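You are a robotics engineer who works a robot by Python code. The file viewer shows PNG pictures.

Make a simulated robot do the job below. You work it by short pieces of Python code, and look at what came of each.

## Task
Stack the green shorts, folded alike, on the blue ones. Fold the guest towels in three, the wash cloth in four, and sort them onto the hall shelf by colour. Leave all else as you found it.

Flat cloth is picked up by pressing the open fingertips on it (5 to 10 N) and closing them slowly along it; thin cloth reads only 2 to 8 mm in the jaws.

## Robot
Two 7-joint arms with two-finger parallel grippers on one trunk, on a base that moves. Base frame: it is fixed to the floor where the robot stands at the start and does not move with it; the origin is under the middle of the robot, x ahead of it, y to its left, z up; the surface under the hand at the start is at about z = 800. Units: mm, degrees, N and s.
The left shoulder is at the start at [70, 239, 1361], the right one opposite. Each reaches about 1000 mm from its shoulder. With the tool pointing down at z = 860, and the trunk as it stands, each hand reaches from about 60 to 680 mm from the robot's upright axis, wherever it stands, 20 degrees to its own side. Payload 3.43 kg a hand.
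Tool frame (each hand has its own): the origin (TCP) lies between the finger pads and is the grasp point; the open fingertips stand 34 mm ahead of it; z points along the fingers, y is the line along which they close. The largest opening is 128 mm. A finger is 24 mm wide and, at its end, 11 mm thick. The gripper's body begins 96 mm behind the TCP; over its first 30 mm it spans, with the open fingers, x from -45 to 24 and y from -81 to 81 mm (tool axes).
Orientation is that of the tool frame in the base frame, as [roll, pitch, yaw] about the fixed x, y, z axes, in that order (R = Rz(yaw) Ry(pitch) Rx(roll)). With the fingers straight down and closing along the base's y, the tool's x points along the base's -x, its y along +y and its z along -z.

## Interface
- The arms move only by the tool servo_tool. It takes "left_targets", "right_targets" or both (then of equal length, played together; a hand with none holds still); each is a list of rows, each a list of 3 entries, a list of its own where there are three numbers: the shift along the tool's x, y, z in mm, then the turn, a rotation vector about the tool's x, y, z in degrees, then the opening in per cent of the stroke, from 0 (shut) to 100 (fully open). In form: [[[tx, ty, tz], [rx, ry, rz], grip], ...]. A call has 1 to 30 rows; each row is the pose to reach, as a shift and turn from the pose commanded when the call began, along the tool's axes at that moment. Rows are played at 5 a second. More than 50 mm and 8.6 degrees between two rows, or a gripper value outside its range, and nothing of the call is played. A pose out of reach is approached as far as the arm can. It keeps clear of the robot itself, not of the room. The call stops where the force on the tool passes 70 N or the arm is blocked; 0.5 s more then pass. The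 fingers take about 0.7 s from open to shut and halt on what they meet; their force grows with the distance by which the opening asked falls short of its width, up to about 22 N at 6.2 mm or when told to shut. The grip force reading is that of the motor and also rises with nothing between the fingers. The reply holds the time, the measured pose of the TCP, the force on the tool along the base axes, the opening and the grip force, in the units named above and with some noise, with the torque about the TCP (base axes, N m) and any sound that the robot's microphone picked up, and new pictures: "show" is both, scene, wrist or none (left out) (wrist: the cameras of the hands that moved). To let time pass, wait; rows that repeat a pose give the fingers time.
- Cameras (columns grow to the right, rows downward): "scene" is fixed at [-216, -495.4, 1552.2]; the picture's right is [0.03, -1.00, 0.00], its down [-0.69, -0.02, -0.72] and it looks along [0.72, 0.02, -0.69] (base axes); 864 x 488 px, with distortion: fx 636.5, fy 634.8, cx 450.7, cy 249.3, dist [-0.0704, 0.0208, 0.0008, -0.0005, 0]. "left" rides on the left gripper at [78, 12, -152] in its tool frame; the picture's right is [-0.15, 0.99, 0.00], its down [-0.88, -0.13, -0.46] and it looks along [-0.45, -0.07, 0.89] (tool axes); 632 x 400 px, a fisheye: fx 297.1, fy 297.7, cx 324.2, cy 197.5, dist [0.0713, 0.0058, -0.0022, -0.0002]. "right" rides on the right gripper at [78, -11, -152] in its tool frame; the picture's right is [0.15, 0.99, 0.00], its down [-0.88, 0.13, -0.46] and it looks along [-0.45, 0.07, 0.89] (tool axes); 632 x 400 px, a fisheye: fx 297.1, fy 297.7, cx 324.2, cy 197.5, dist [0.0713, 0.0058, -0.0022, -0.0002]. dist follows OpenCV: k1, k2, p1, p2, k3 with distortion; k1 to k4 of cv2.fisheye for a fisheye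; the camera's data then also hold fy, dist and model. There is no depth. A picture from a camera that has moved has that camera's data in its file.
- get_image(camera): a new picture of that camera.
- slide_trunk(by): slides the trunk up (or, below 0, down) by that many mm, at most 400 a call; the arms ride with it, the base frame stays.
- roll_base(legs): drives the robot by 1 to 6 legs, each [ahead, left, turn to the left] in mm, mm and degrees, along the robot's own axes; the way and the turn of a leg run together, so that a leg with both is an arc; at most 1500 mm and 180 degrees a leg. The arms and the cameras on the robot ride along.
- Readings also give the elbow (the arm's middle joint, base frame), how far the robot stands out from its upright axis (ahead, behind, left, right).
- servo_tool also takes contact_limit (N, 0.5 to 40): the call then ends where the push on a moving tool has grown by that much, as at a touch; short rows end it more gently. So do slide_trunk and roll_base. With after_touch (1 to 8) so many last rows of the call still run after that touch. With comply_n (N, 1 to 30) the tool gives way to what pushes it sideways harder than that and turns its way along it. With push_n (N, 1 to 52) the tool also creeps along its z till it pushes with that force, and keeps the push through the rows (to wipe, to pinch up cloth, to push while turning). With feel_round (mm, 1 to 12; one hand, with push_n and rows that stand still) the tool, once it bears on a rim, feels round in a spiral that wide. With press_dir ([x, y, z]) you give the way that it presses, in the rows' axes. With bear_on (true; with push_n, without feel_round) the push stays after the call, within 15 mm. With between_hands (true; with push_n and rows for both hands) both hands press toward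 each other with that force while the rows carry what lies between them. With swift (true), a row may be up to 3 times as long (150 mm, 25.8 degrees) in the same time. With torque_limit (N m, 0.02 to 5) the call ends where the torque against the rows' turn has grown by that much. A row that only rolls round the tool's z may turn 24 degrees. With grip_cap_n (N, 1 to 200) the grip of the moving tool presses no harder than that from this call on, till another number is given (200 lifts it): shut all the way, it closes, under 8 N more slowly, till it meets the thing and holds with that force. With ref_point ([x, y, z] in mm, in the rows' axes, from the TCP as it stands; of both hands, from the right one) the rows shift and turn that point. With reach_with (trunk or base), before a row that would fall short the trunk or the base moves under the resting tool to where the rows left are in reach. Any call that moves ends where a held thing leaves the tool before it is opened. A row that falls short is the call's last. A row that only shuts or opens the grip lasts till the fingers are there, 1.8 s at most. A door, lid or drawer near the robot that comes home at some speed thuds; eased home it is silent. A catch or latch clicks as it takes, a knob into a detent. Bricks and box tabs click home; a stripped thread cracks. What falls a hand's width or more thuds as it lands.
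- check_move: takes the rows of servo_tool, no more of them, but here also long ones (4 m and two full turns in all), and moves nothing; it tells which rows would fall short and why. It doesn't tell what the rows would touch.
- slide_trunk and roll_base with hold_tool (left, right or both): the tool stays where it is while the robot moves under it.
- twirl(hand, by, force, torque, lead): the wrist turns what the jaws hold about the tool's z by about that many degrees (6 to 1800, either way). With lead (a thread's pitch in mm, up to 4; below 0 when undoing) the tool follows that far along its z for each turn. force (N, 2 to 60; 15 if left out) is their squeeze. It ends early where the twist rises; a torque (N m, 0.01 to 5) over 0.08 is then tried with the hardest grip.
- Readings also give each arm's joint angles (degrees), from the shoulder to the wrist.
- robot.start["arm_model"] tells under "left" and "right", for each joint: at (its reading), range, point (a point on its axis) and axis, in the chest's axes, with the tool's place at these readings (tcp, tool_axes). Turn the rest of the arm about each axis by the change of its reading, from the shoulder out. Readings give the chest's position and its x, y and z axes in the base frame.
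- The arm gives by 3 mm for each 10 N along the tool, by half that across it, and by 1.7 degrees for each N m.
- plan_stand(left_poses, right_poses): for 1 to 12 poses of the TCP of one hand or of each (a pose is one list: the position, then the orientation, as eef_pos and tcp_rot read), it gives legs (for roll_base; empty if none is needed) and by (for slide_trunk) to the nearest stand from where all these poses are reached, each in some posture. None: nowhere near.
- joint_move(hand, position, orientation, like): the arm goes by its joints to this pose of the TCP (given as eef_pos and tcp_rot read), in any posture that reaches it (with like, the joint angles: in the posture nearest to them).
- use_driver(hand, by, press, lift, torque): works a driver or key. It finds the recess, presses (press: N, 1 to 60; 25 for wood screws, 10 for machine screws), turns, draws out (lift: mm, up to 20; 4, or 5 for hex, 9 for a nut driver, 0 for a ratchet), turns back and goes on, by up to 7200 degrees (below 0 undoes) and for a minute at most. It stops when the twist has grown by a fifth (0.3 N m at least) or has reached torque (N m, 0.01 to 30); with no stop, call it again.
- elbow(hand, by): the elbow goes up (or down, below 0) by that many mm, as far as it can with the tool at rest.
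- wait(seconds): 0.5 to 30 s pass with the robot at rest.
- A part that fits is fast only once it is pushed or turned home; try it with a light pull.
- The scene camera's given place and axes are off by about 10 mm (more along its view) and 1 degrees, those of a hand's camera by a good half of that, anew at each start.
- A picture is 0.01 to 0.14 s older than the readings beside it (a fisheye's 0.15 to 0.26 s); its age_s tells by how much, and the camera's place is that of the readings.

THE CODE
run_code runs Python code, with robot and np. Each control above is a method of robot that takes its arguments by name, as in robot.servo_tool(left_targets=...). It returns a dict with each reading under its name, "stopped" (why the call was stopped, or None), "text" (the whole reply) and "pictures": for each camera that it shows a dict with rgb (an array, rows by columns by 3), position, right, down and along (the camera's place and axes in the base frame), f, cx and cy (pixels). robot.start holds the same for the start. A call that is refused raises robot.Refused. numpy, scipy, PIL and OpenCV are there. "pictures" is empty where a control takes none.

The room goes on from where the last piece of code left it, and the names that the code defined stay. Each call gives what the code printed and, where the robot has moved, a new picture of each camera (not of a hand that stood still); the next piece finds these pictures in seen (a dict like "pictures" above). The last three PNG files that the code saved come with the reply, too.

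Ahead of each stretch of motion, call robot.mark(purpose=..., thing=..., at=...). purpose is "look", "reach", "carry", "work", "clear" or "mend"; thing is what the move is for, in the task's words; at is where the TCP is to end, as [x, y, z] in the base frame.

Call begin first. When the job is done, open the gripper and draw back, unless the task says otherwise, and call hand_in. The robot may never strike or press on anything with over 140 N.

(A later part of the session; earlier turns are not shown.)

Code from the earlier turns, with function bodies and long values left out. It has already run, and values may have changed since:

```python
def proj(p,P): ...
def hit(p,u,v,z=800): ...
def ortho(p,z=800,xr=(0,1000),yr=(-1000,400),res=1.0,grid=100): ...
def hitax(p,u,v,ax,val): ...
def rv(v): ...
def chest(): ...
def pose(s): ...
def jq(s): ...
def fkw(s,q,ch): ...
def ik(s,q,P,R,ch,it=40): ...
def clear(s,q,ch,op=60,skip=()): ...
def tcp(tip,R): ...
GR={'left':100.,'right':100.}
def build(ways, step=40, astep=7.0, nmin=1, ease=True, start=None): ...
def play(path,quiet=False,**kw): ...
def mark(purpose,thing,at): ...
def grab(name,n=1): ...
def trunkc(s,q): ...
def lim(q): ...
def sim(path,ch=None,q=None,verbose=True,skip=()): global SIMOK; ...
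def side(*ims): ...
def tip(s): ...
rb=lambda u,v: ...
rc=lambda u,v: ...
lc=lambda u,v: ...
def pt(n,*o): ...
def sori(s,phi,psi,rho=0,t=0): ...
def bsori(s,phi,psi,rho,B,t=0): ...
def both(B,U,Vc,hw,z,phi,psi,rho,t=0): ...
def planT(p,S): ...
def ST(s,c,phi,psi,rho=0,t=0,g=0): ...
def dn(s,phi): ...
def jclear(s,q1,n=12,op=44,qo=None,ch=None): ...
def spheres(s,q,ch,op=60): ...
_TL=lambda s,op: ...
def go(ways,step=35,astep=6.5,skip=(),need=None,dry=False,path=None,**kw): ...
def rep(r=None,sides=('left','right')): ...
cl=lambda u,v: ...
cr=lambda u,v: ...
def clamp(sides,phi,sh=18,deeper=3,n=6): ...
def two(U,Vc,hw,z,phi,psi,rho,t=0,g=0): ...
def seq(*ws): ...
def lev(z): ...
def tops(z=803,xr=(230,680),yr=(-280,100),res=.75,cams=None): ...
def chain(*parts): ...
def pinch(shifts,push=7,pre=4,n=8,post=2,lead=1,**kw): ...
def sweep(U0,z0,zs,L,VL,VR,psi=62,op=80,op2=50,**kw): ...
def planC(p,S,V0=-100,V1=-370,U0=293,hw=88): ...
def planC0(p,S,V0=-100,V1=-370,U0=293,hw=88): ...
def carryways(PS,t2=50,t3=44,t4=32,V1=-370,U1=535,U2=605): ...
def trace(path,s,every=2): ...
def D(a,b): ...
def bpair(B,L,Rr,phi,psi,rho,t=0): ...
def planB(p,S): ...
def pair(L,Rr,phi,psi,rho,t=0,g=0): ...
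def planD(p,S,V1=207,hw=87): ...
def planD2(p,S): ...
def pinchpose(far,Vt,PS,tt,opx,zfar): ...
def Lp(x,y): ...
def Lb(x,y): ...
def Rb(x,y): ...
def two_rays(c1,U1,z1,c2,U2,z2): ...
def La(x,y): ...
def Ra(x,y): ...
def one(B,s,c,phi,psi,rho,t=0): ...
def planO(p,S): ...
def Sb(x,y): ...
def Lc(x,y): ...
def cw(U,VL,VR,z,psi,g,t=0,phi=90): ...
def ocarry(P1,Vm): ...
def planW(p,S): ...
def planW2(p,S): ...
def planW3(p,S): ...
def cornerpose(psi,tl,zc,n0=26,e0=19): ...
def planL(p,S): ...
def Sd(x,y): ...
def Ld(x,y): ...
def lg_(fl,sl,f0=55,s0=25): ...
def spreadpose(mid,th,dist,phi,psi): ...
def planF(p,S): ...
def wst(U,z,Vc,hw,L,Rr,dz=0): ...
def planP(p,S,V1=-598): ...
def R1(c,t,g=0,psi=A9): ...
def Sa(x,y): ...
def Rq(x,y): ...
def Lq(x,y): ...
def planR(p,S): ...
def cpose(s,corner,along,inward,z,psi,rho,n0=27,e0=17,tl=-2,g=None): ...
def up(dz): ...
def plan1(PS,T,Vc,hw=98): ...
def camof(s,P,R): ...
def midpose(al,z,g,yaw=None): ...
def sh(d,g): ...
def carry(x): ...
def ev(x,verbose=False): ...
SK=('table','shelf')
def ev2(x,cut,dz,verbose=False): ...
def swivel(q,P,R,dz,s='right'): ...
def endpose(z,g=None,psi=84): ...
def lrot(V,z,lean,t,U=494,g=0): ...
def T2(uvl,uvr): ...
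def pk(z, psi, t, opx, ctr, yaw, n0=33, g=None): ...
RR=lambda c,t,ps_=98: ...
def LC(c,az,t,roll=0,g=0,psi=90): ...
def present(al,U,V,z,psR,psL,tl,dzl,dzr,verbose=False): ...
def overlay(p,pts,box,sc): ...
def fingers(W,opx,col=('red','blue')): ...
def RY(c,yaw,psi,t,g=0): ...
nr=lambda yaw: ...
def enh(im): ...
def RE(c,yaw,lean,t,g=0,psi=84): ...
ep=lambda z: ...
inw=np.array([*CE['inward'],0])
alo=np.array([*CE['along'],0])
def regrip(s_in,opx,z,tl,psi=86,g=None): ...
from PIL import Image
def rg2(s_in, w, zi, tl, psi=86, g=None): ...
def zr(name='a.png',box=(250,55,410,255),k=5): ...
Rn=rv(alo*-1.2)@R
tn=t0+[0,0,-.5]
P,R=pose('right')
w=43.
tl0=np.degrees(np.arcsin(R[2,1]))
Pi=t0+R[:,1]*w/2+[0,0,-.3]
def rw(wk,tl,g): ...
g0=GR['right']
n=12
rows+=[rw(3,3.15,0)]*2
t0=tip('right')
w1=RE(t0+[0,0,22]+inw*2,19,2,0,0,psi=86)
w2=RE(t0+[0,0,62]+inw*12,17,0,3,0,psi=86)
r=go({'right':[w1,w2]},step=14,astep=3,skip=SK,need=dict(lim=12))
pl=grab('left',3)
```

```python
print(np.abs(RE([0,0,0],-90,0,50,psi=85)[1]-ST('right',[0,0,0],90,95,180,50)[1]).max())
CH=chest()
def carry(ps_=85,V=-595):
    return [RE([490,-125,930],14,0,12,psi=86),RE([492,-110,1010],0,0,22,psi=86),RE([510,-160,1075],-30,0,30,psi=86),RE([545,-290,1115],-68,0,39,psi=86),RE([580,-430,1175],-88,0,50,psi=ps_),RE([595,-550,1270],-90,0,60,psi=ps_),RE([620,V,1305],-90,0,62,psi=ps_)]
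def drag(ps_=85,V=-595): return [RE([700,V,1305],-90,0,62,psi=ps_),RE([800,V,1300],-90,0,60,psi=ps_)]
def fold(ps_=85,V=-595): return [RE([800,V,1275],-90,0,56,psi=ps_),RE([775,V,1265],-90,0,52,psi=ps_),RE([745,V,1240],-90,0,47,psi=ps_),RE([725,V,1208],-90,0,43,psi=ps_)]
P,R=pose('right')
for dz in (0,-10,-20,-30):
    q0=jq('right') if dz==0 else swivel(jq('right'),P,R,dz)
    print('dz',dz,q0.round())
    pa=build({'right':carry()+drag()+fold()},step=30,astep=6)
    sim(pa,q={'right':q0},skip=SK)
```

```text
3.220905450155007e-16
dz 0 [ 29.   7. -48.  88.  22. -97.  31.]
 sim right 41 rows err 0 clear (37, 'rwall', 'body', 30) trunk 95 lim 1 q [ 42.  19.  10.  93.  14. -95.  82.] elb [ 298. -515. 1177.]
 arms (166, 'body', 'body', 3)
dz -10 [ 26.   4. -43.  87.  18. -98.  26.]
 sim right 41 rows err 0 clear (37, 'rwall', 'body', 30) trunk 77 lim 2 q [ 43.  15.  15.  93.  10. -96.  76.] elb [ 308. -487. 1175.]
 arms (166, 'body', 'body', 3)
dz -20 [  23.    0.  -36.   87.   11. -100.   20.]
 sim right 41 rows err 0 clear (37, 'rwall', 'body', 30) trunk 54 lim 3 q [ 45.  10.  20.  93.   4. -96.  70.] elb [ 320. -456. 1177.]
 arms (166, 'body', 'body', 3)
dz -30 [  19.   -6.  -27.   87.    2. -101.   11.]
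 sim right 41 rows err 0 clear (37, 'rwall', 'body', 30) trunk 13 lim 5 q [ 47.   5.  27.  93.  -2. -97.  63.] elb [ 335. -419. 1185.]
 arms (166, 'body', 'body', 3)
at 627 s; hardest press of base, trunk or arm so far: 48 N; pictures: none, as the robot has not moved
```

```python
def tr2(path,q,s='right',every=2):
    ch=chest()
    for i,(P,R,g) in enumerate(path[s]):
        q,_=ik(s,q,P,R,ch)
        if i%every==0 or i==len(path[s])-1:
            c=clear(s,q,ch,g*1.28,SK)
            print(i,(P+34*R[:,2]).round(),q.round(),lim(q),c,'trunk',trunkc(s,q),'elb',fkw(s,q,ch)[0][3].round())
    return q
_=tr2(pa,jq('right'))
```

```text
0 [ 494. -144.  875.] [ 29.   7. -48.  90.  21. -98.  33.] 17 (158, 'stack', 'elbow') trunk 118 elb [ 229. -397. 1089.]
2 [ 490. -125.  931.] [  29.    6.  -50.  100.   15. -103.   39.] 12 (156, 'stack', 'elbow') trunk 115 elb [ 227. -391. 1088.]
4 [ 491. -112.  989.] [  29.    4.  -50.  108.    7. -108.   48.] 7 (156, 'stack', 'elbow') trunk 107 elb [ 227. -372. 1087.]
6 [ 494. -113. 1028.] [  28.    2.  -48.  113.    2. -112.   55.] 3 (154, 'stack', 'elbow') trunk 101 elb [ 224. -358. 1085.]
8 [ 501. -132. 1054.] [  27.    1.  -45.  117.   -2. -114.   62.] 1 (151, 'stack', 'elbow') trunk 98 elb [ 218. -355. 1082.]
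10 [ 509. -158. 1073.] [  26.    1.  -41.  120.   -6. -114.   68.] 1 (149, 'stack', 'elbow') trunk 96 elb [ 211. -356. 1078.]
12 [ 518. -187. 1087.] [  24.    1.  -36.  123.   -8. -113.   73.] 2 (145, 'stack', 'elbow') trunk 95 elb [ 200. -360. 1072.]
14 [ 529. -226. 1098.] [  22.    2.  -30.  125.   -9. -111.   78.] 4 (142, 'stack', 'elbow') trunk 95 elb [ 189. -369. 1066.]
16 [ 540. -271. 1109.] [  20.    3.  -23.  127.   -9. -110.   83.] 5 (140, 'stack', 'elbow') trunk 96 elb [ 180. -376. 1062.]
18 [ 553. -319. 1126.] [  19.    4.  -15.  129.   -6. -107.   86.] 8 (140, 'stack', 'elbow') trunk 100 elb [ 176. -389. 1061.]
20 [ 568. -374. 1148.] [  20.    6.   -7.  130.   -2. -104.   88.] 11 (141, 'stack', 'elbow') trunk 108 elb [ 177. -407. 1063.]
22 [ 580. -429. 1174.] [  21.    7.    2.  131.    2. -101.   90.] 13 (144, 'stack', 'elbow') trunk 116 elb [ 183. -423. 1068.]
24 [ 586. -477. 1208.] [  22.   11.    8.  131.    9. -100.   89.] 13 (151, 'rwall', 'elbow') trunk 132 elb [ 193. -453. 1078.]
26 [ 590. -523. 1248.] [  25.   14.   15.  131.   15. -100.   88.] 13 (108, 'rwall', 'body') trunk 148 elb [ 206. -482. 1092.]
28 [ 602. -572. 1287.] [ 28.  18.  20. 127.  21. -99.  86.] 16 (60, 'rwall', 'body') trunk 165 elb [ 223. -513. 1114.]
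30 [ 636. -595. 1305.] [ 32.  20.  20. 120.  21. -95.  84.] 20 (37, 'rwall', 'body') trunk 175 elb [ 244. -524. 1134.]
32 [ 700. -595. 1305.] [ 38.  19.  16. 109.  18. -88.  83.] 27 (37, 'rwall', 'body') trunk 180 elb [ 275. -515. 1155.]
34 [ 771. -595. 1303.] [ 45.  18.  12.  95.  15. -81.  81.] 34 (37, 'rwall', 'body') trunk 187 elb [ 313. -506. 1189.]
36 [ 800. -595. 1281.] [ 48.  18.  10.  86.  14. -79.  81.] 36 (37, 'rwall', 'body') trunk 190 elb [ 328. -503. 1206.]
38 [ 751. -595. 1247.] [ 45.  19.  10.  91.  14. -91.  82.] 24 (37, 'rwall', 'body') trunk 189 elb [ 313. -512. 1193.]
40 [ 725. -595. 1208.] [ 42.  19.  10.  93.  14. -95.  82.] 20 (37, 'rwall', 'body') trunk 186 elb [ 298. -515. 1177.]
at 627 s; hardest press of base, trunk or arm so far: 48 N; pictures: none, as the robot has not moved
```

```python
def carry(ps_=86,V=-595):
    return [RE([502,-122,930],10,0,17,psi=86),RE([515,-110,1010],-12,0,31,psi=86),RE([535,-160,1075],-45,0,42,psi=86),RE([562,-290,1120],-78,0,50,psi=86),RE([586,-430,1180],-90,0,56,psi=ps_),RE([598,-550,1270],-90,0,62,psi=ps_),RE([620,V,1305],-90,0,63,psi=ps_)]
pa=build({'right':carry()},step=30,astep=6)
sim(pa,skip=('table',))
_=tr2(pa,jq('right'))
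```

```text
sim right 32 rows err 0 clear (34, 'rwall', 'body', 31) trunk 79 lim 12 q [ 29.  25.  18. 123.  26. -93.  89.] elb [ 216. -557. 1132.]
 arms (162, 'body', 'body', 3)
0 [ 496. -143.  875.] [ 29.   7. -48.  90.  20. -97.  33.] 18 (157, 'stack', 'elbow') trunk 118 elb [ 228. -397. 1089.]
2 [ 501. -123.  926.] [ 27.   6. -51. 100.  10. -99.  42.] 16 (153, 'stack', 'elbow') trunk 112 elb [ 220. -389. 1083.]
4 [ 507. -114.  967.] [  26.    4.  -50.  106.    3. -101.   50.] 14 (149, 'stack', 'elbow') trunk 105 elb [ 212. -377. 1078.]
6 [ 513. -110. 1001.] [  25.    3.  -50.  110.   -5. -103.   58.] 12 (146, 'stack', 'elbow') trunk 97 elb [ 204. -363. 1074.]
8 [ 519. -114. 1028.] [  24.    1.  -48.  113.  -10. -103.   65.] 12 (143, 'stack', 'elbow') trunk 90 elb [ 194. -352. 1069.]
10 [ 526. -130. 1051.] [  22.    0.  -45.  116.  -14. -102.   71.] 13 (141, 'stack', 'elbow') trunk 85 elb [ 183. -349. 1064.]
12 [ 533. -154. 1071.] [  20.   -0.  -41.  119.  -18. -101.   78.] 14 (140, 'stack', 'elbow') trunk 81 elb [ 172. -347. 1059.]
14 [ 541. -185. 1088.] [ 18.   0. -36. 122. -19. -99.  84.] 16 (139, 'stack', 'elbow') trunk 79 elb [ 160. -350. 1054.]
16 [ 551. -232. 1102.] [ 16.   1. -29. 126. -17. -97.  89.] 18 (140, 'stack', 'elbow') trunk 81 elb [ 148. -362. 1050.]
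18 [ 561. -284. 1118.] [ 15.   2. -20. 129. -14. -95.  94.] 15 (141, 'stack', 'elbow') trunk 84 elb [ 141. -372. 1047.]
20 [ 571. -337. 1138.] [ 15.   5. -13. 131.  -8. -94.  95.] 13 (141, 'stack', 'elbow') trunk 95 elb [ 145. -396. 1049.]
22 [ 581. -392. 1161.] [ 16.   8.  -5. 132.  -1. -93.  95.] 12 (143, 'stack', 'elbow') trunk 109 elb [ 153. -424. 1055.]
24 [ 588. -445. 1189.] [ 18.  11.   3. 132.   6. -93.  95.] 12 (147, 'stack', 'elbow') trunk 124 elb [ 164. -452. 1064.]
26 [ 592. -493. 1224.] [ 20.  15.   9. 131.  14. -93.  94.] 13 (116, 'rwall', 'elbow') trunk 143 elb [ 176. -488. 1079.]
28 [ 596. -540. 1262.] [ 23.  20.  14. 130.  20. -94.  92.] 14 (83, 'rwall', 'elbow') trunk 161 elb [ 190. -521. 1098.]
30 [ 613. -584. 1297.] [ 27.  24.  18. 125.  25. -93.  90.] 19 (44, 'rwall', 'body') trunk 179 elb [ 210. -550. 1124.]
31 [ 620. -595. 1305.] [ 29.  25.  18. 123.  26. -93.  89.] 21 (34, 'rwall', 'body') trunk 183 elb [ 216. -557. 1132.]
at 627 s; hardest press of base, trunk or arm so far: 48 N; pictures: none, as the robot has not moved
```

```python
ws=carry()
mark('carry','wash cloth',ws[3][0])
r=go({'right':ws[:4]},step=28,astep=6,skip=('table',),need=dict(lim=11,trunk=26,clear=25))
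pr=grab('right',3); pl=grab('left',3); ps=grab('scene',2)
side(Image.fromarray(pl['rgb']),Image.fromarray(pr['rgb'])).save('a.png')
```

```text
sim right 20 rows err 0 clear (75, 'shelf', 'finger', 19) trunk 79 lim 12 q [ 15.   2. -19. 129. -14. -95.  94.] elb [ 141. -373. 1047.]
 arms (161, 'body', 'body', 4)
right tcp [ 534.7 -287.2 1140.8] tip [ 561.  -289.6 1119.4] F [ 0.   0.2 -0.1] op 4.2 gf 17.3 q [ 14.   2. -20. 129. -15. -95.  94.] elb [ 139. -368. 1045.] (76, 'shelf', 'finger')
at 632 s; hardest press of base, trunk or arm so far: 48 N; pictures: scene, right, a.png
```

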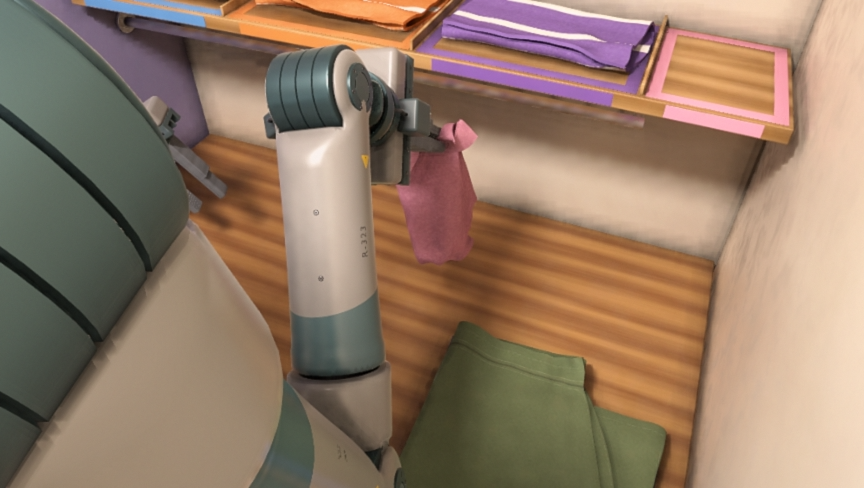

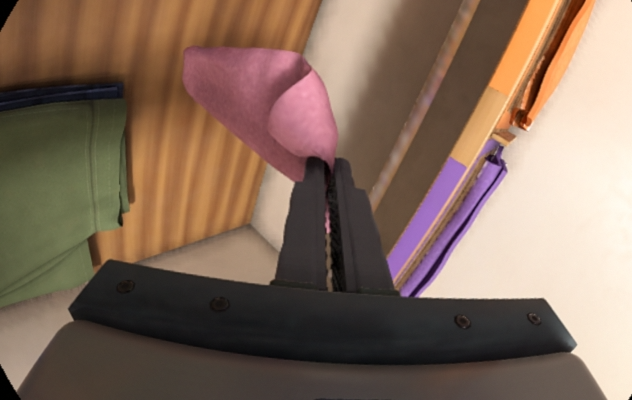

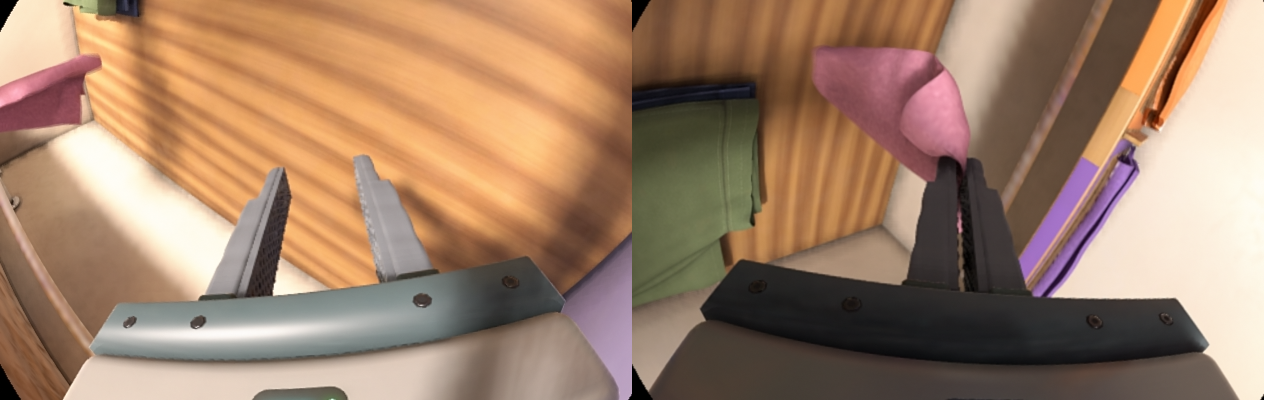

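```python
Image.fromarray(ps['rgb']).crop((370,90,510,280)).resize((840,1140),Image.LANCZOS).save('a.png')
Image.fromarray(pl['rgb']).crop((0,30,140,160)).resize((980,910),Image.LANCZOS).save('b.png')
for uv in[(419,262),(466,259),(470,248),(398,190),(476,205),(477,137),(460,120)]:
    print(uv,np.round(hitax(ps,uv[0],uv[1],0,568)))
print(np.round(proj(ps,tip('right'))))
```

```text
(419, 262) [ 568. -261.  897.]
(466, 259) [ 568. -333.  928.]
(470, 248) [ 568. -338.  951.]
(398, 190) [ 568. -234. 1022.]
(476, 205) [ 568. -344. 1029.]
(477, 137) [ 568. -341. 1132.]
(460, 120) [ 568. -320. 1150.]
[434. 140.]
at 632 s; hardest press of base, trunk or arm so far: 48 N; pictures: a.png, b.png
```

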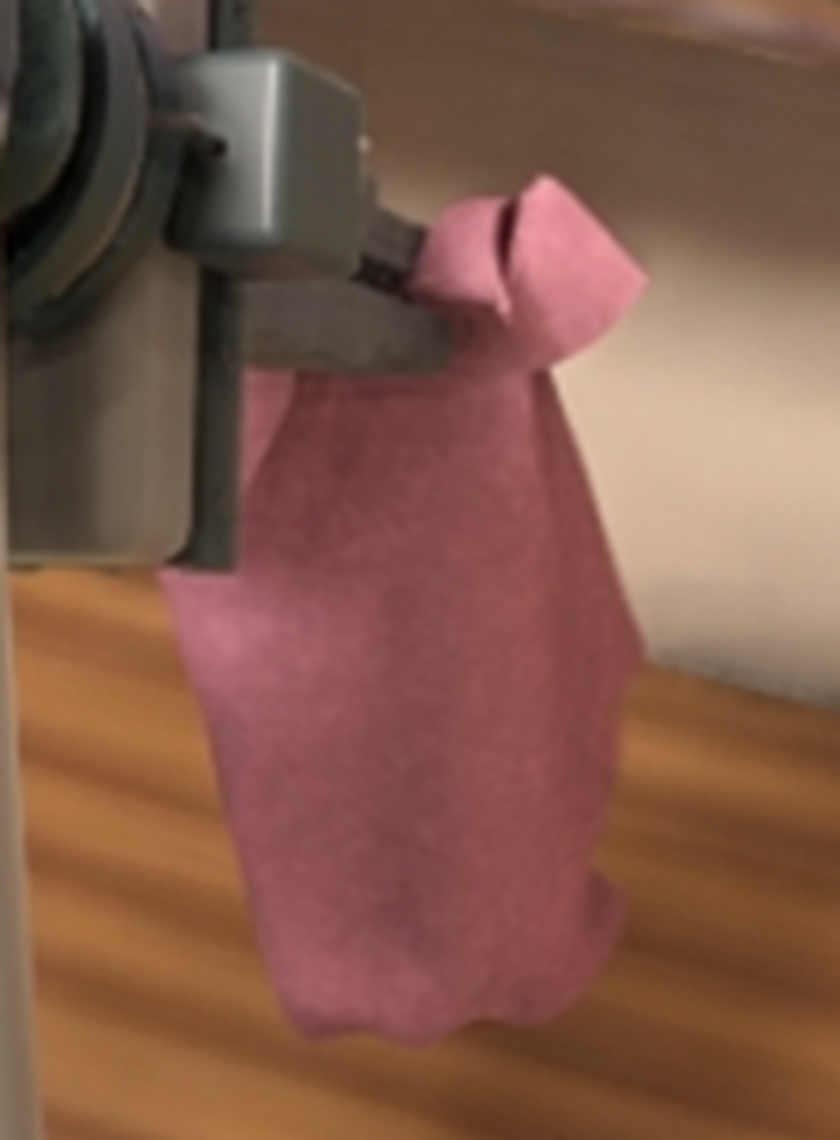

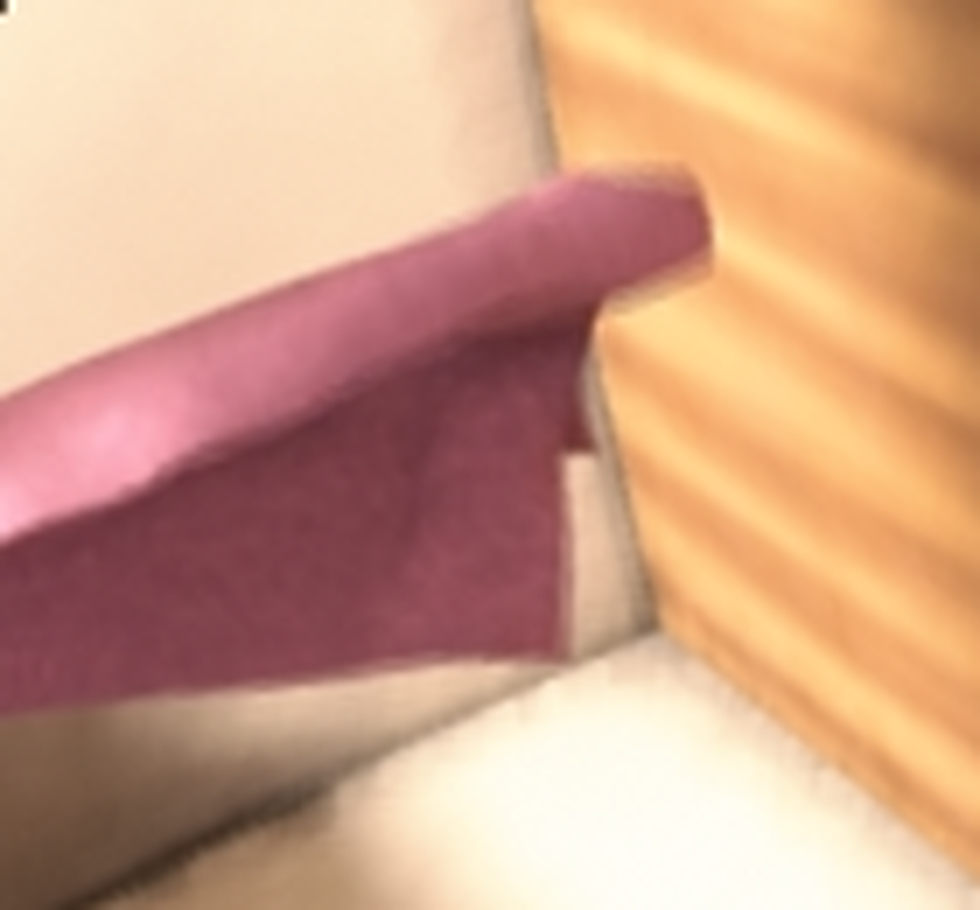

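```python
ws=[RE([586,-430,1180],-89,0,56,psi=86),RE([596,-545,1265],-90,0,62,psi=86),RE([612,-590,1298],-90,0,63,psi=85),RE([650,-594,1305],-90,0,63,psi=85)]
mark('carry','wash cloth',ws[-1][0])
r=go({'right':ws},step=26,astep=6,skip=('table',),need=dict(lim=11,trunk=26,clear=25))
pr=grab('right',3); ps=grab('scene',3)
Image.fromarray(ps['rgb']).crop((560,0,864,240)).resize((1216,960),Image.LANCZOS).save('a.png')
```

```text
sim right 17 rows err 0 clear (38, 'rwall', 'body', 15) trunk 86 lim 12 q [ 31.  24.  15. 118.  23. -90.  89.] elb [ 233. -549. 1140.]
 arms (339, 'body', 'cam', 0)
right tcp [ 622.4 -591.8 1319.8] tip [ 652.5 -594.6 1304.3] F [-0.1  0.7 -0.3] op 4.2 gf 17.8 q [ 32.  23.  15. 119.  23. -91.  89.] elb [ 235. -550. 1138.] (41, 'rwall', 'body')
at 637 s; hardest press of base, trunk or arm so far: 48 N; pictures: scene, right, a.png
```

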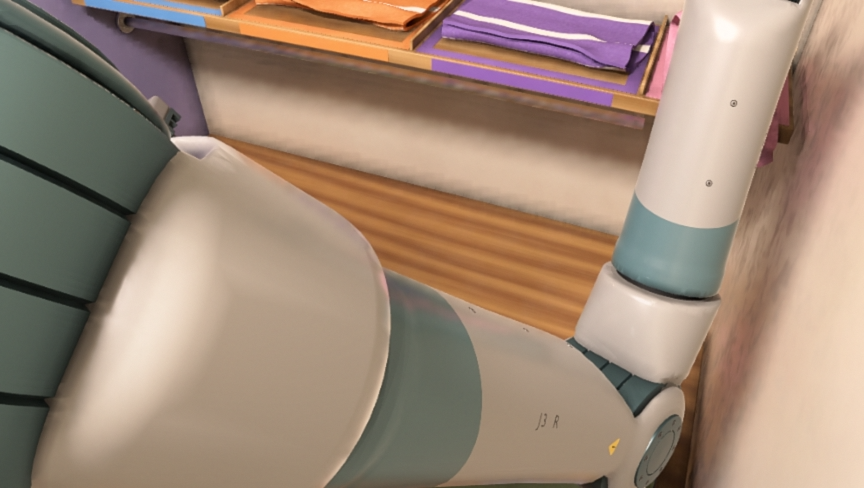

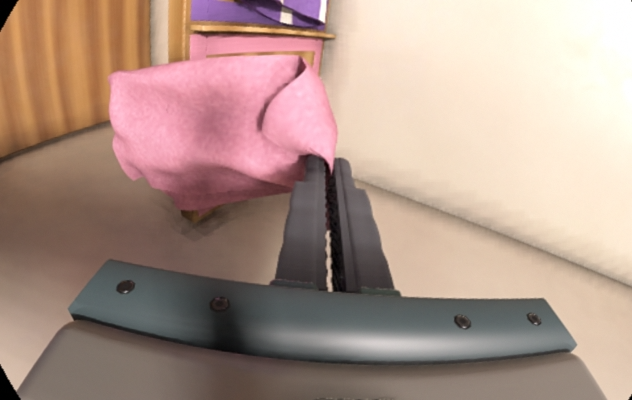

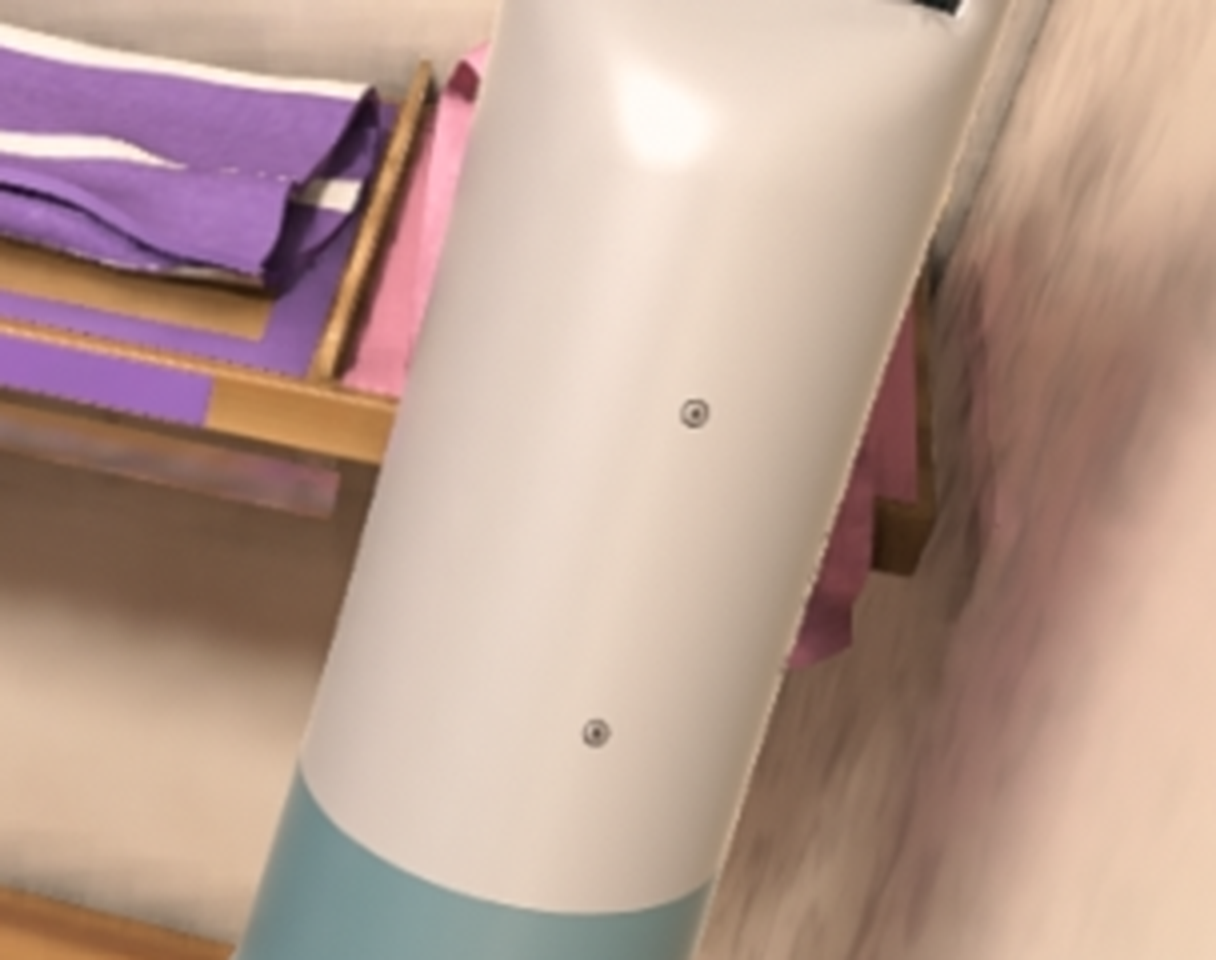

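```python
Image.fromarray(pr['rgb']).crop((90,10,370,250)).resize((1120,960),Image.LANCZOS).save('b.png')
for nm,uv in dict(fieldFL=(191,37),fieldBL=(322,40),divF=(190,29),divB=(333,37),shelfFR=(200,210),clL=(185,61),clR=(180,207)).items():
    print(nm,np.round(hit(pr,uv[0],uv[1],1187)))
for uv in[(110,74),(112,146),(128,178)]: print(uv,np.round(hitax(pr,uv[0],uv[1],0,628)))
for uv in[(777,113),(773,160)]: print(uv,np.round(hitax(ps,uv[0],uv[1],0,632)))
side(ortho(pr,1187,xr=(580,880),yr=(-720,-470),res=.5,grid=50),ortho(ps,1187,xr=(580,880),yr=(-720,-470),res=.5,grid=50)).save('a.png')
```

```text
fieldFL [ 642. -519. 1187.]
fieldBL [ 845. -523. 1187.]
divF [ 641. -513. 1187.]
divB [ 875. -518. 1187.]
shelfFR [ 641. -668. 1187.]
clL [ 636. -535. 1187.]
clR [ 619. -653. 1187.]
(110, 74) [ 628. -554. 1080.]
(112, 146) [ 628. -635. 1057.]
(128, 178) [ 628. -666. 1081.]
(777, 113) [ 632. -658. 1201.]
(773, 160) [ 632. -673. 1144.]
at 637 s; hardest press of base, trunk or arm so far: 48 N; pictures: b.png, a.png
```

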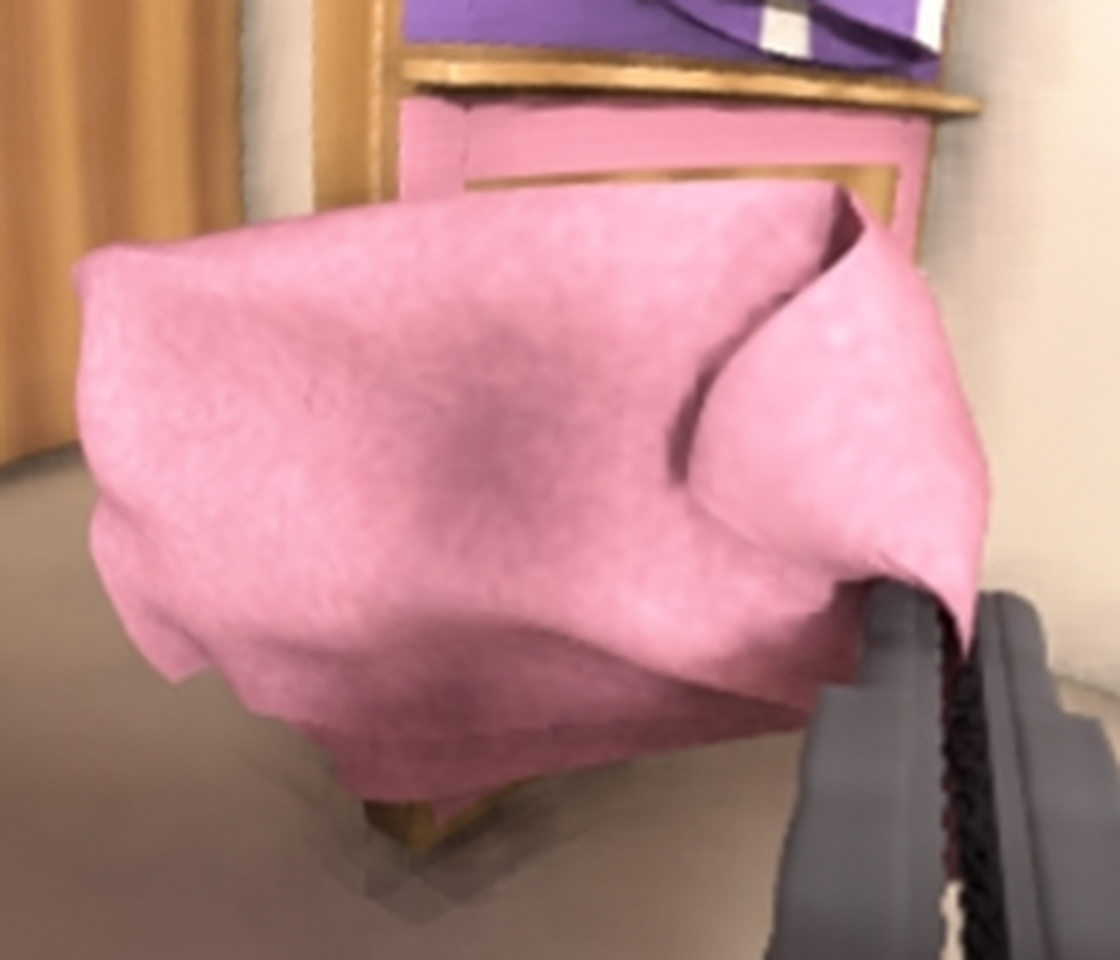

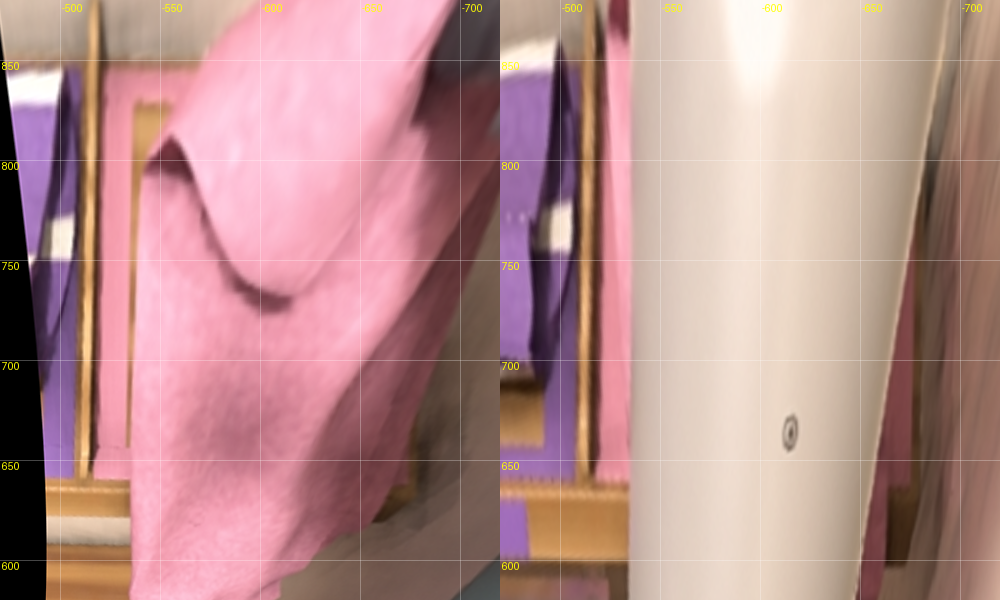

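```python
ws=[RE([720,-593,1306],-90,0,62,psi=85),RE([790,-592,1304],-90,0,60,psi=85)]
mark('carry','wash cloth',ws[-1][0])
r=go({'right':ws},step=14,astep=6,skip=('table',),need=dict(lim=11,trunk=26,clear=25))
pr=grab('right',3); ps=grab('scene',3)
Image.fromarray(pr['rgb']).crop((60,10,380,260)).resize((1120,875),Image.LANCZOS).save('b.png')
side(ortho(pr,1189,xr=(580,880),yr=(-720,-470),res=.5,grid=50),ortho(ps,1189,xr=(580,880),yr=(-720,-470),res=.5,grid=50)).save('a.png')
```

```text
sim right 11 rows err 0 clear (37, 'rwall', 'body', 0) trunk 184 lim 25 q [ 47.  21.   6.  91.  17. -79.  85.] elb [ 317. -525. 1205.]
 arms (349, 'upper', 'upper', 0)
right tcp [ 760.9 -589.6 1320.9] tip [ 790.3 -592.6 1304.1] F [ 0.  -0.3 -0.1] op 4.2 gf 17.4 q [ 46.  21.   6.  92.  17. -80.  86.] elb [ 317. -526. 1201.] (41, 'rwall', 'body')
at 639 s; hardest press of base, trunk or arm so far: 48 N; pictures: scene, right, b.png, a.png
```

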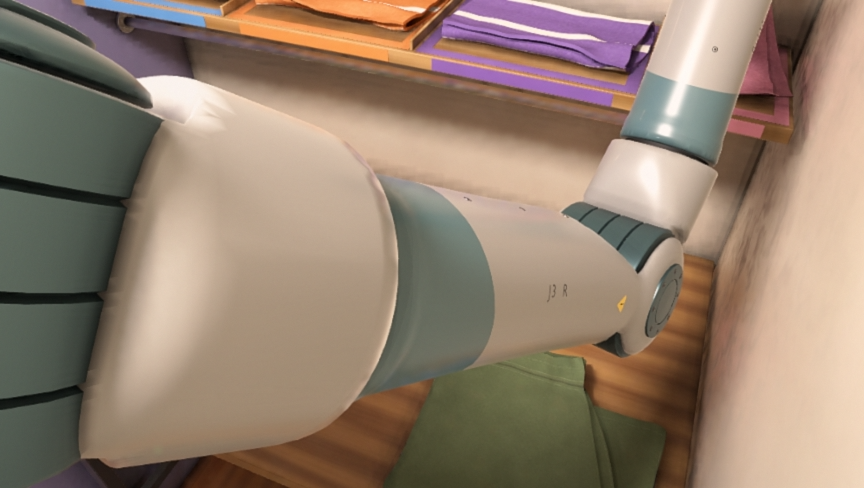

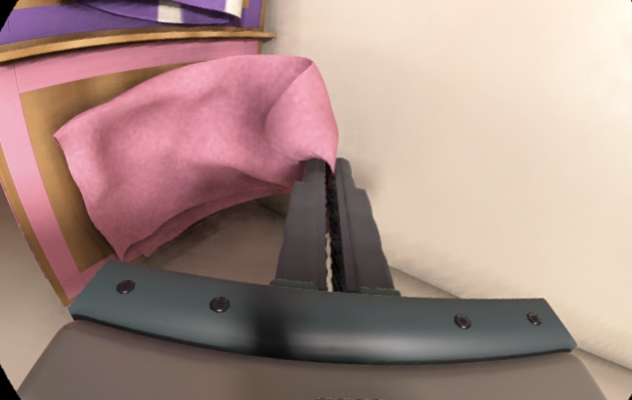

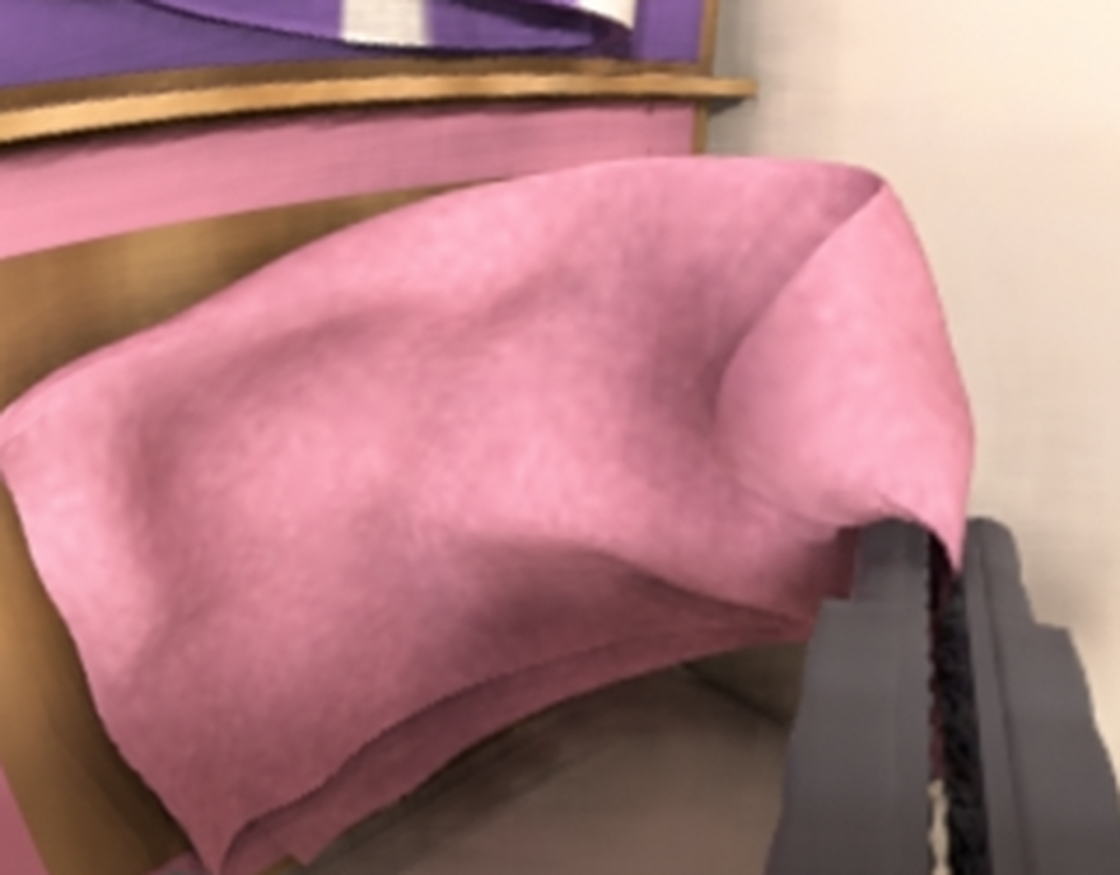

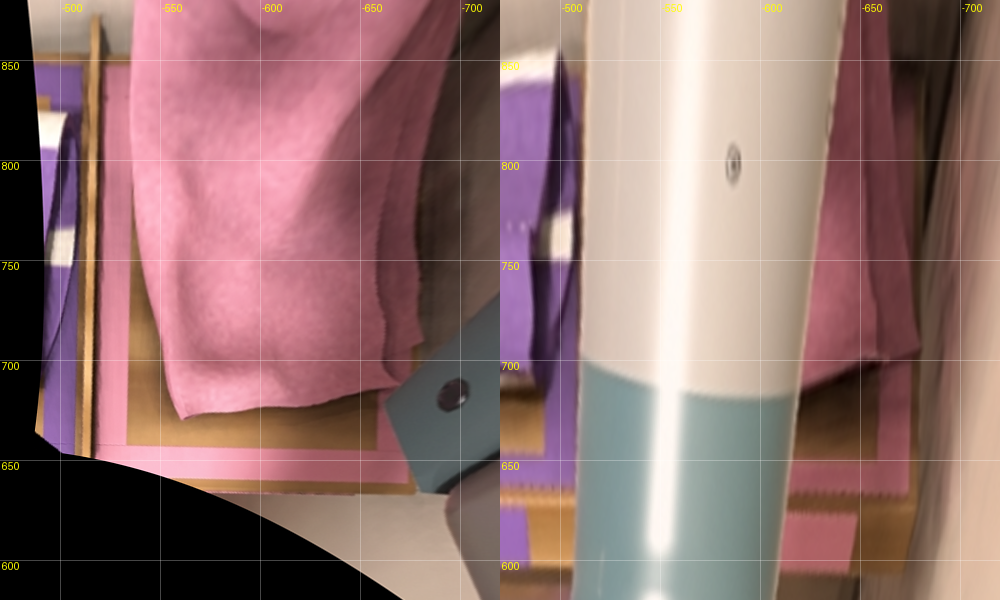

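```python
ws=[RE([793,-594,1288],-90,0,55,psi=85),RE([775,-599,1274],-90,0,49,psi=84),RE([742,-605,1262],-89,0,44,psi=83),RE([712,-609,1250],-88,0,41,psi=82)]
mark('work','wash cloth',ws[-1][0])
pa=build({'right':ws},step=11,astep=3)
_=tr2(pa,jq('right'))
r=go(None,path=pa,skip=('table',),need=dict(lim=11,trunk=26,clear=25))
pr=grab('right',3); ps=grab('scene',3)
Image.fromarray(pr['rgb']).crop((130,10,450,260)).resize((1120,875),Image.LANCZOS).save('b.png')
side(ortho(pr,1189,xr=(580,880),yr=(-720,-470),res=.5,grid=50),ortho(ps,1189,xr=(580,880),yr=(-720,-470),res=.5,grid=50)).save('a.png')
```

```text
0 [ 793. -593. 1299.] [ 47.  21.   6.  90.  17. -80.  85.] 35 (39, 'rwall', 'body') trunk 195 elb [ 320. -524. 1207.]
2 [ 790. -595. 1283.] [ 49.  21.   5.  87.  16. -84.  85.] 31 (37, 'rwall', 'body') trunk 252 elb [ 327. -527. 1218.]
4 [ 770. -600. 1271.] [ 49.  22.   4.  88.  16. -90.  85.] 25 (35, 'rwall', 'body') trunk 255 elb [ 325. -534. 1220.]
6 [ 748. -604. 1264.] [ 48.  23.   4.  90.  16. -94.  85.] 21 (34, 'rwall', 'body') trunk 256 elb [ 319. -540. 1217.]
8 [ 727. -607. 1256.] [ 47.  24.   4.  93.  16. -98.  85.] 17 (33, 'rwall', 'body') trunk 202 elb [ 311. -547. 1211.]
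10 [ 712. -609. 1250.] [  45.   25.    4.   95.   17. -100.   85.] 15 (32, 'rwall', 'body') trunk 202 elb [ 304. -551. 1205.]
 sim right 11 rows err 0 clear (32, 'rwall', 'body', 9) trunk 195 lim 15 q [  45.   25.    4.   95.   17. -100.   85.] elb [ 304. -551. 1205.]
 arms (349, 'upper', 'upper', 0)
right tcp [ 689.3 -604.2 1274.8] tip [ 711.4 -608.9 1249.4] F [-0.6  0.5 -0.8] op 4.1 gf 17.0 q [  46.   25.    4.   96.   17. -101.   86.] elb [ 303. -555. 1206.] (35, 'rwall', 'body')
at 642 s; hardest press of base, trunk or arm so far: 48 N; pictures: scene, right, b.png, a.png
```

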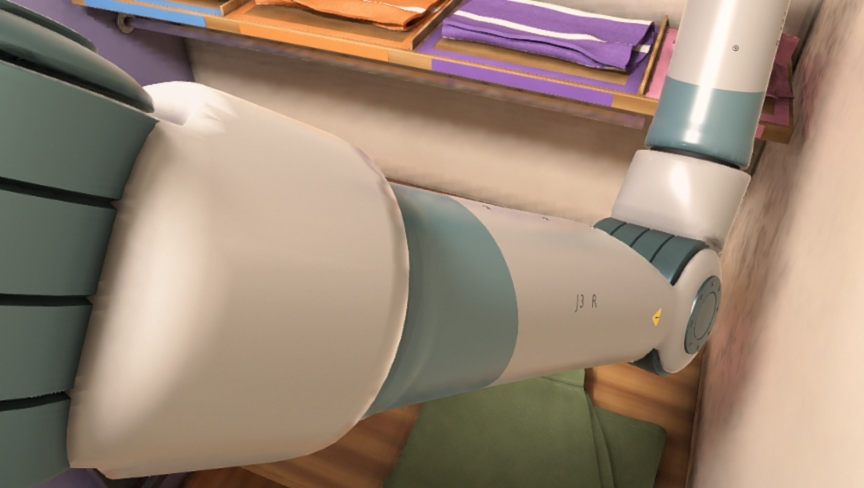

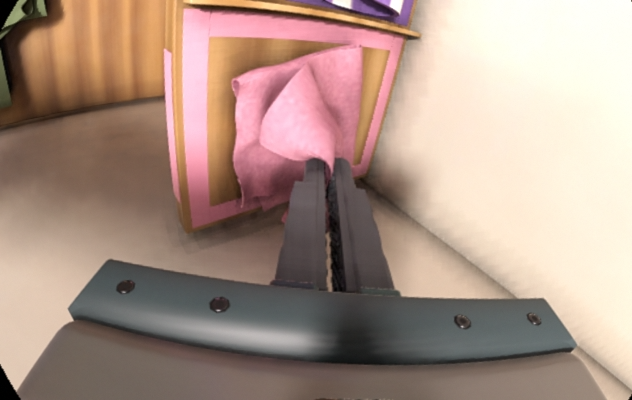

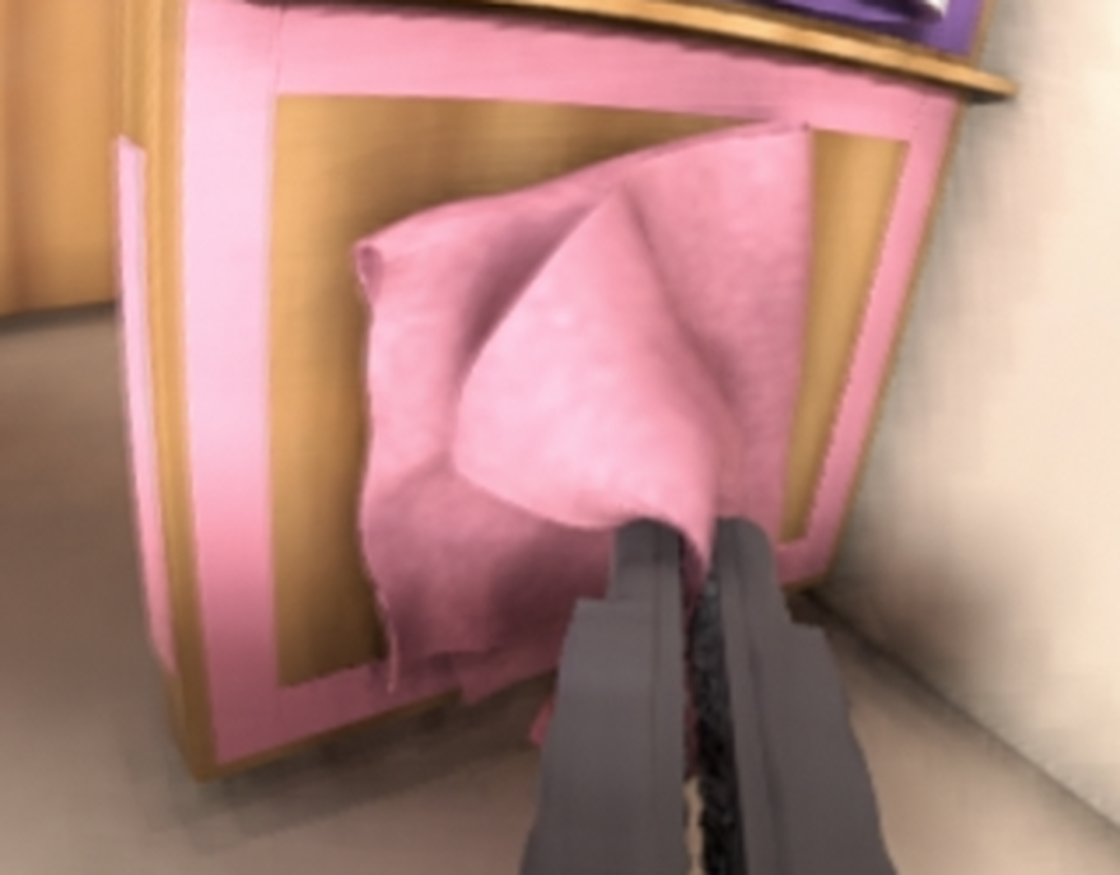

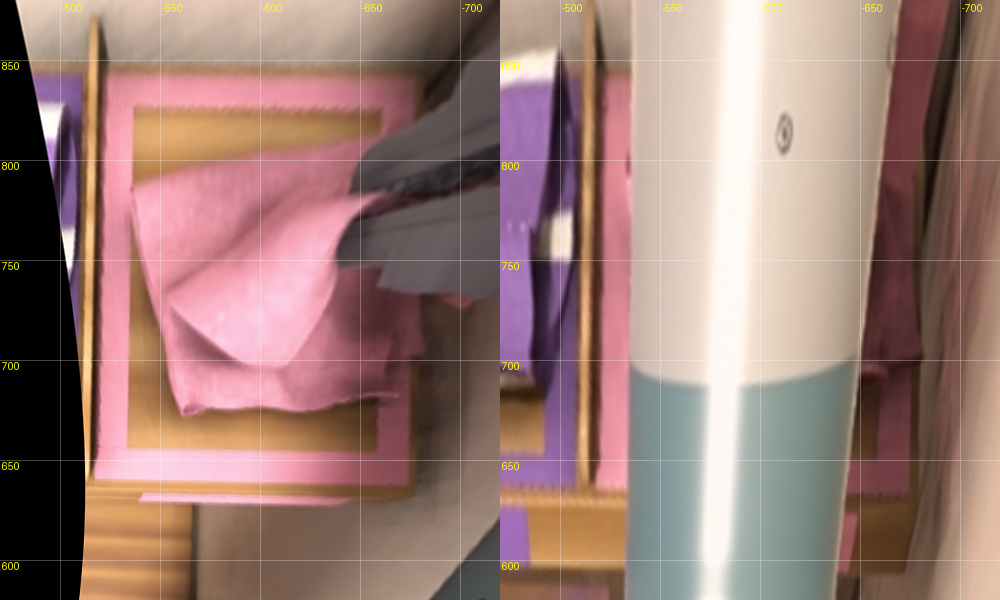

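```python
P,R=pose('right'); t0=tip('right'); a=t0+12*R[:,0]-3*R[:,1]
for nm,uv in dict(corner=(260,140),bend=(307,66),hingeL=(360,46),openc=(283,220)).items():
    for z in(1192,1200,1210,1220,1230,1240):
        p=hit(pr,uv[0],uv[1],z); print(nm,np.round(p),round(float(np.linalg.norm(p-a))),end=' | ')
    print()
Image.fromarray(np.clip(ps['rgb'][:150,720:820].astype(float)*1.7,0,255).astype(np.uint8)).resize((700,1050),Image.LANCZOS).save('a.png')
```

```text
corner [ 696. -608. 1192.] 57 | corner [ 691. -603. 1200.] 50 | corner [ 685. -598. 1210.] 44 | corner [ 679. -592. 1220.] 41 | corner [ 673. -586. 1230.] 42 | corner [ 667. -581. 1240.] 46 | 
bend [ 731. -553. 1192.] 73 | bend [ 724. -551. 1200.] 67 | bend [ 716. -549. 1210.] 61 | bend [ 708. -546. 1220.] 57 | bend [ 700. -543. 1230.] 57 | bend [ 692. -541. 1240.] 59 | 
hingeL [ 782. -535. 1192.] 109 | hingeL [ 774. -534. 1200.] 101 | hingeL [ 763. -533. 1210.] 91 | hingeL [ 752. -531. 1220.] 82 | hingeL [ 741. -530. 1230.] 76 | hingeL [ 730. -528. 1240.] 72 | 
openc [ 726. -700. 1192.] 117 | openc [ 720. -691. 1200.] 105 | openc [ 712. -680. 1210.] 90 | openc [ 705. -669. 1220.] 77 | openc [ 697. -658. 1230.] 64 | openc [ 689. -647. 1240.] 54 |
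at 642 s; hardest press of base, trunk or arm so far: 48 N; pictures: a.png
```

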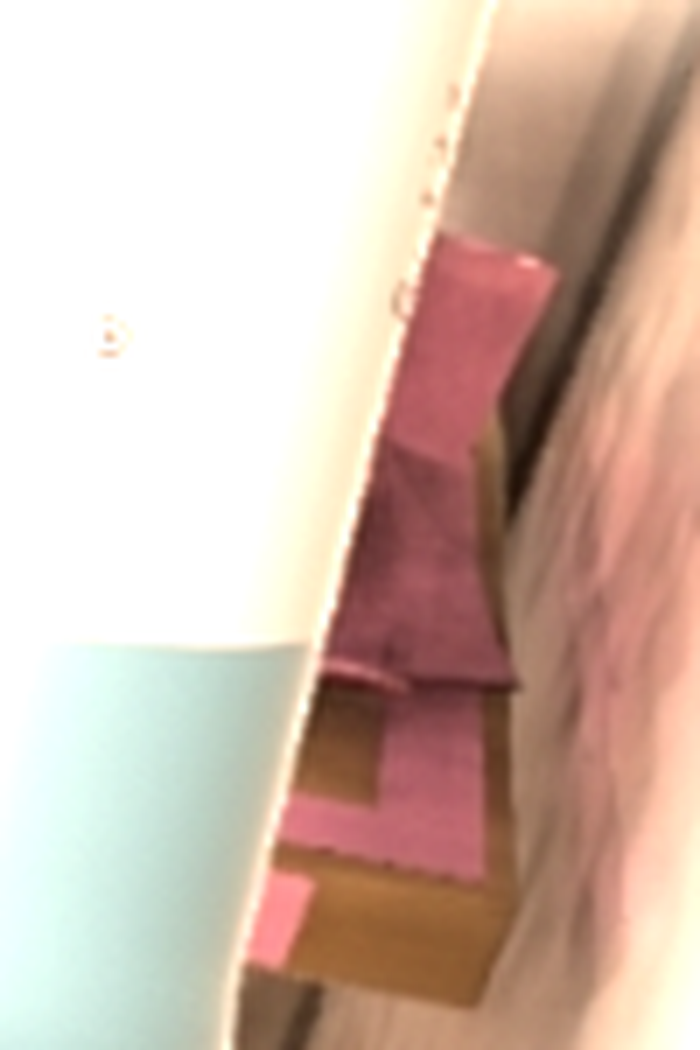

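```python
ws=[RE([722,-609,1241],-88,0,40,psi=82),RE([729,-609,1223],-88,0,38,psi=82),RE([726,-608,1206],-88,0,37,psi=83)]
mark('work','wash cloth',ws[-1][0])
pa=build({'right':ws},step=6,astep=3)
r=go(None,path=pa,skip=SK,need=dict(lim=11,trunk=26,clear=25))
pr=grab('right',3); ps=grab('scene',3)
Image.fromarray(pr['rgb']).crop((130,10,450,260)).resize((1120,875),Image.LANCZOS).save('b.png')
side(ortho(pr,1193,xr=(580,880),yr=(-720,-470),res=.5,grid=50),ortho(ps,1193,xr=(580,880),yr=(-720,-470),res=.5,grid=50)).save('a.png')
```

```text
sim right 10 rows err 0 clear (30, 'rwall', 'body', 8) trunk 200 lim 15 q [ 45.  24.   2.  88.  17. -97.  84.] elb [ 305. -546. 1204.]
 arms (349, 'upper', 'upper', 0)
right tcp [ 704.9 -602.9 1234.6] tip [ 725.5 -607.2 1207.9] F [ 0.3 -0.1  0.1] op 4.1 gf 17.3 q [ 45.  24.   3.  90.  16. -98.  85.] elb [ 305. -547. 1200.] (15, 'shelf', 'finger')
at 645 s; hardest press of base, trunk or arm so far: 48 N; pictures: scene, right, b.png, a.png
```

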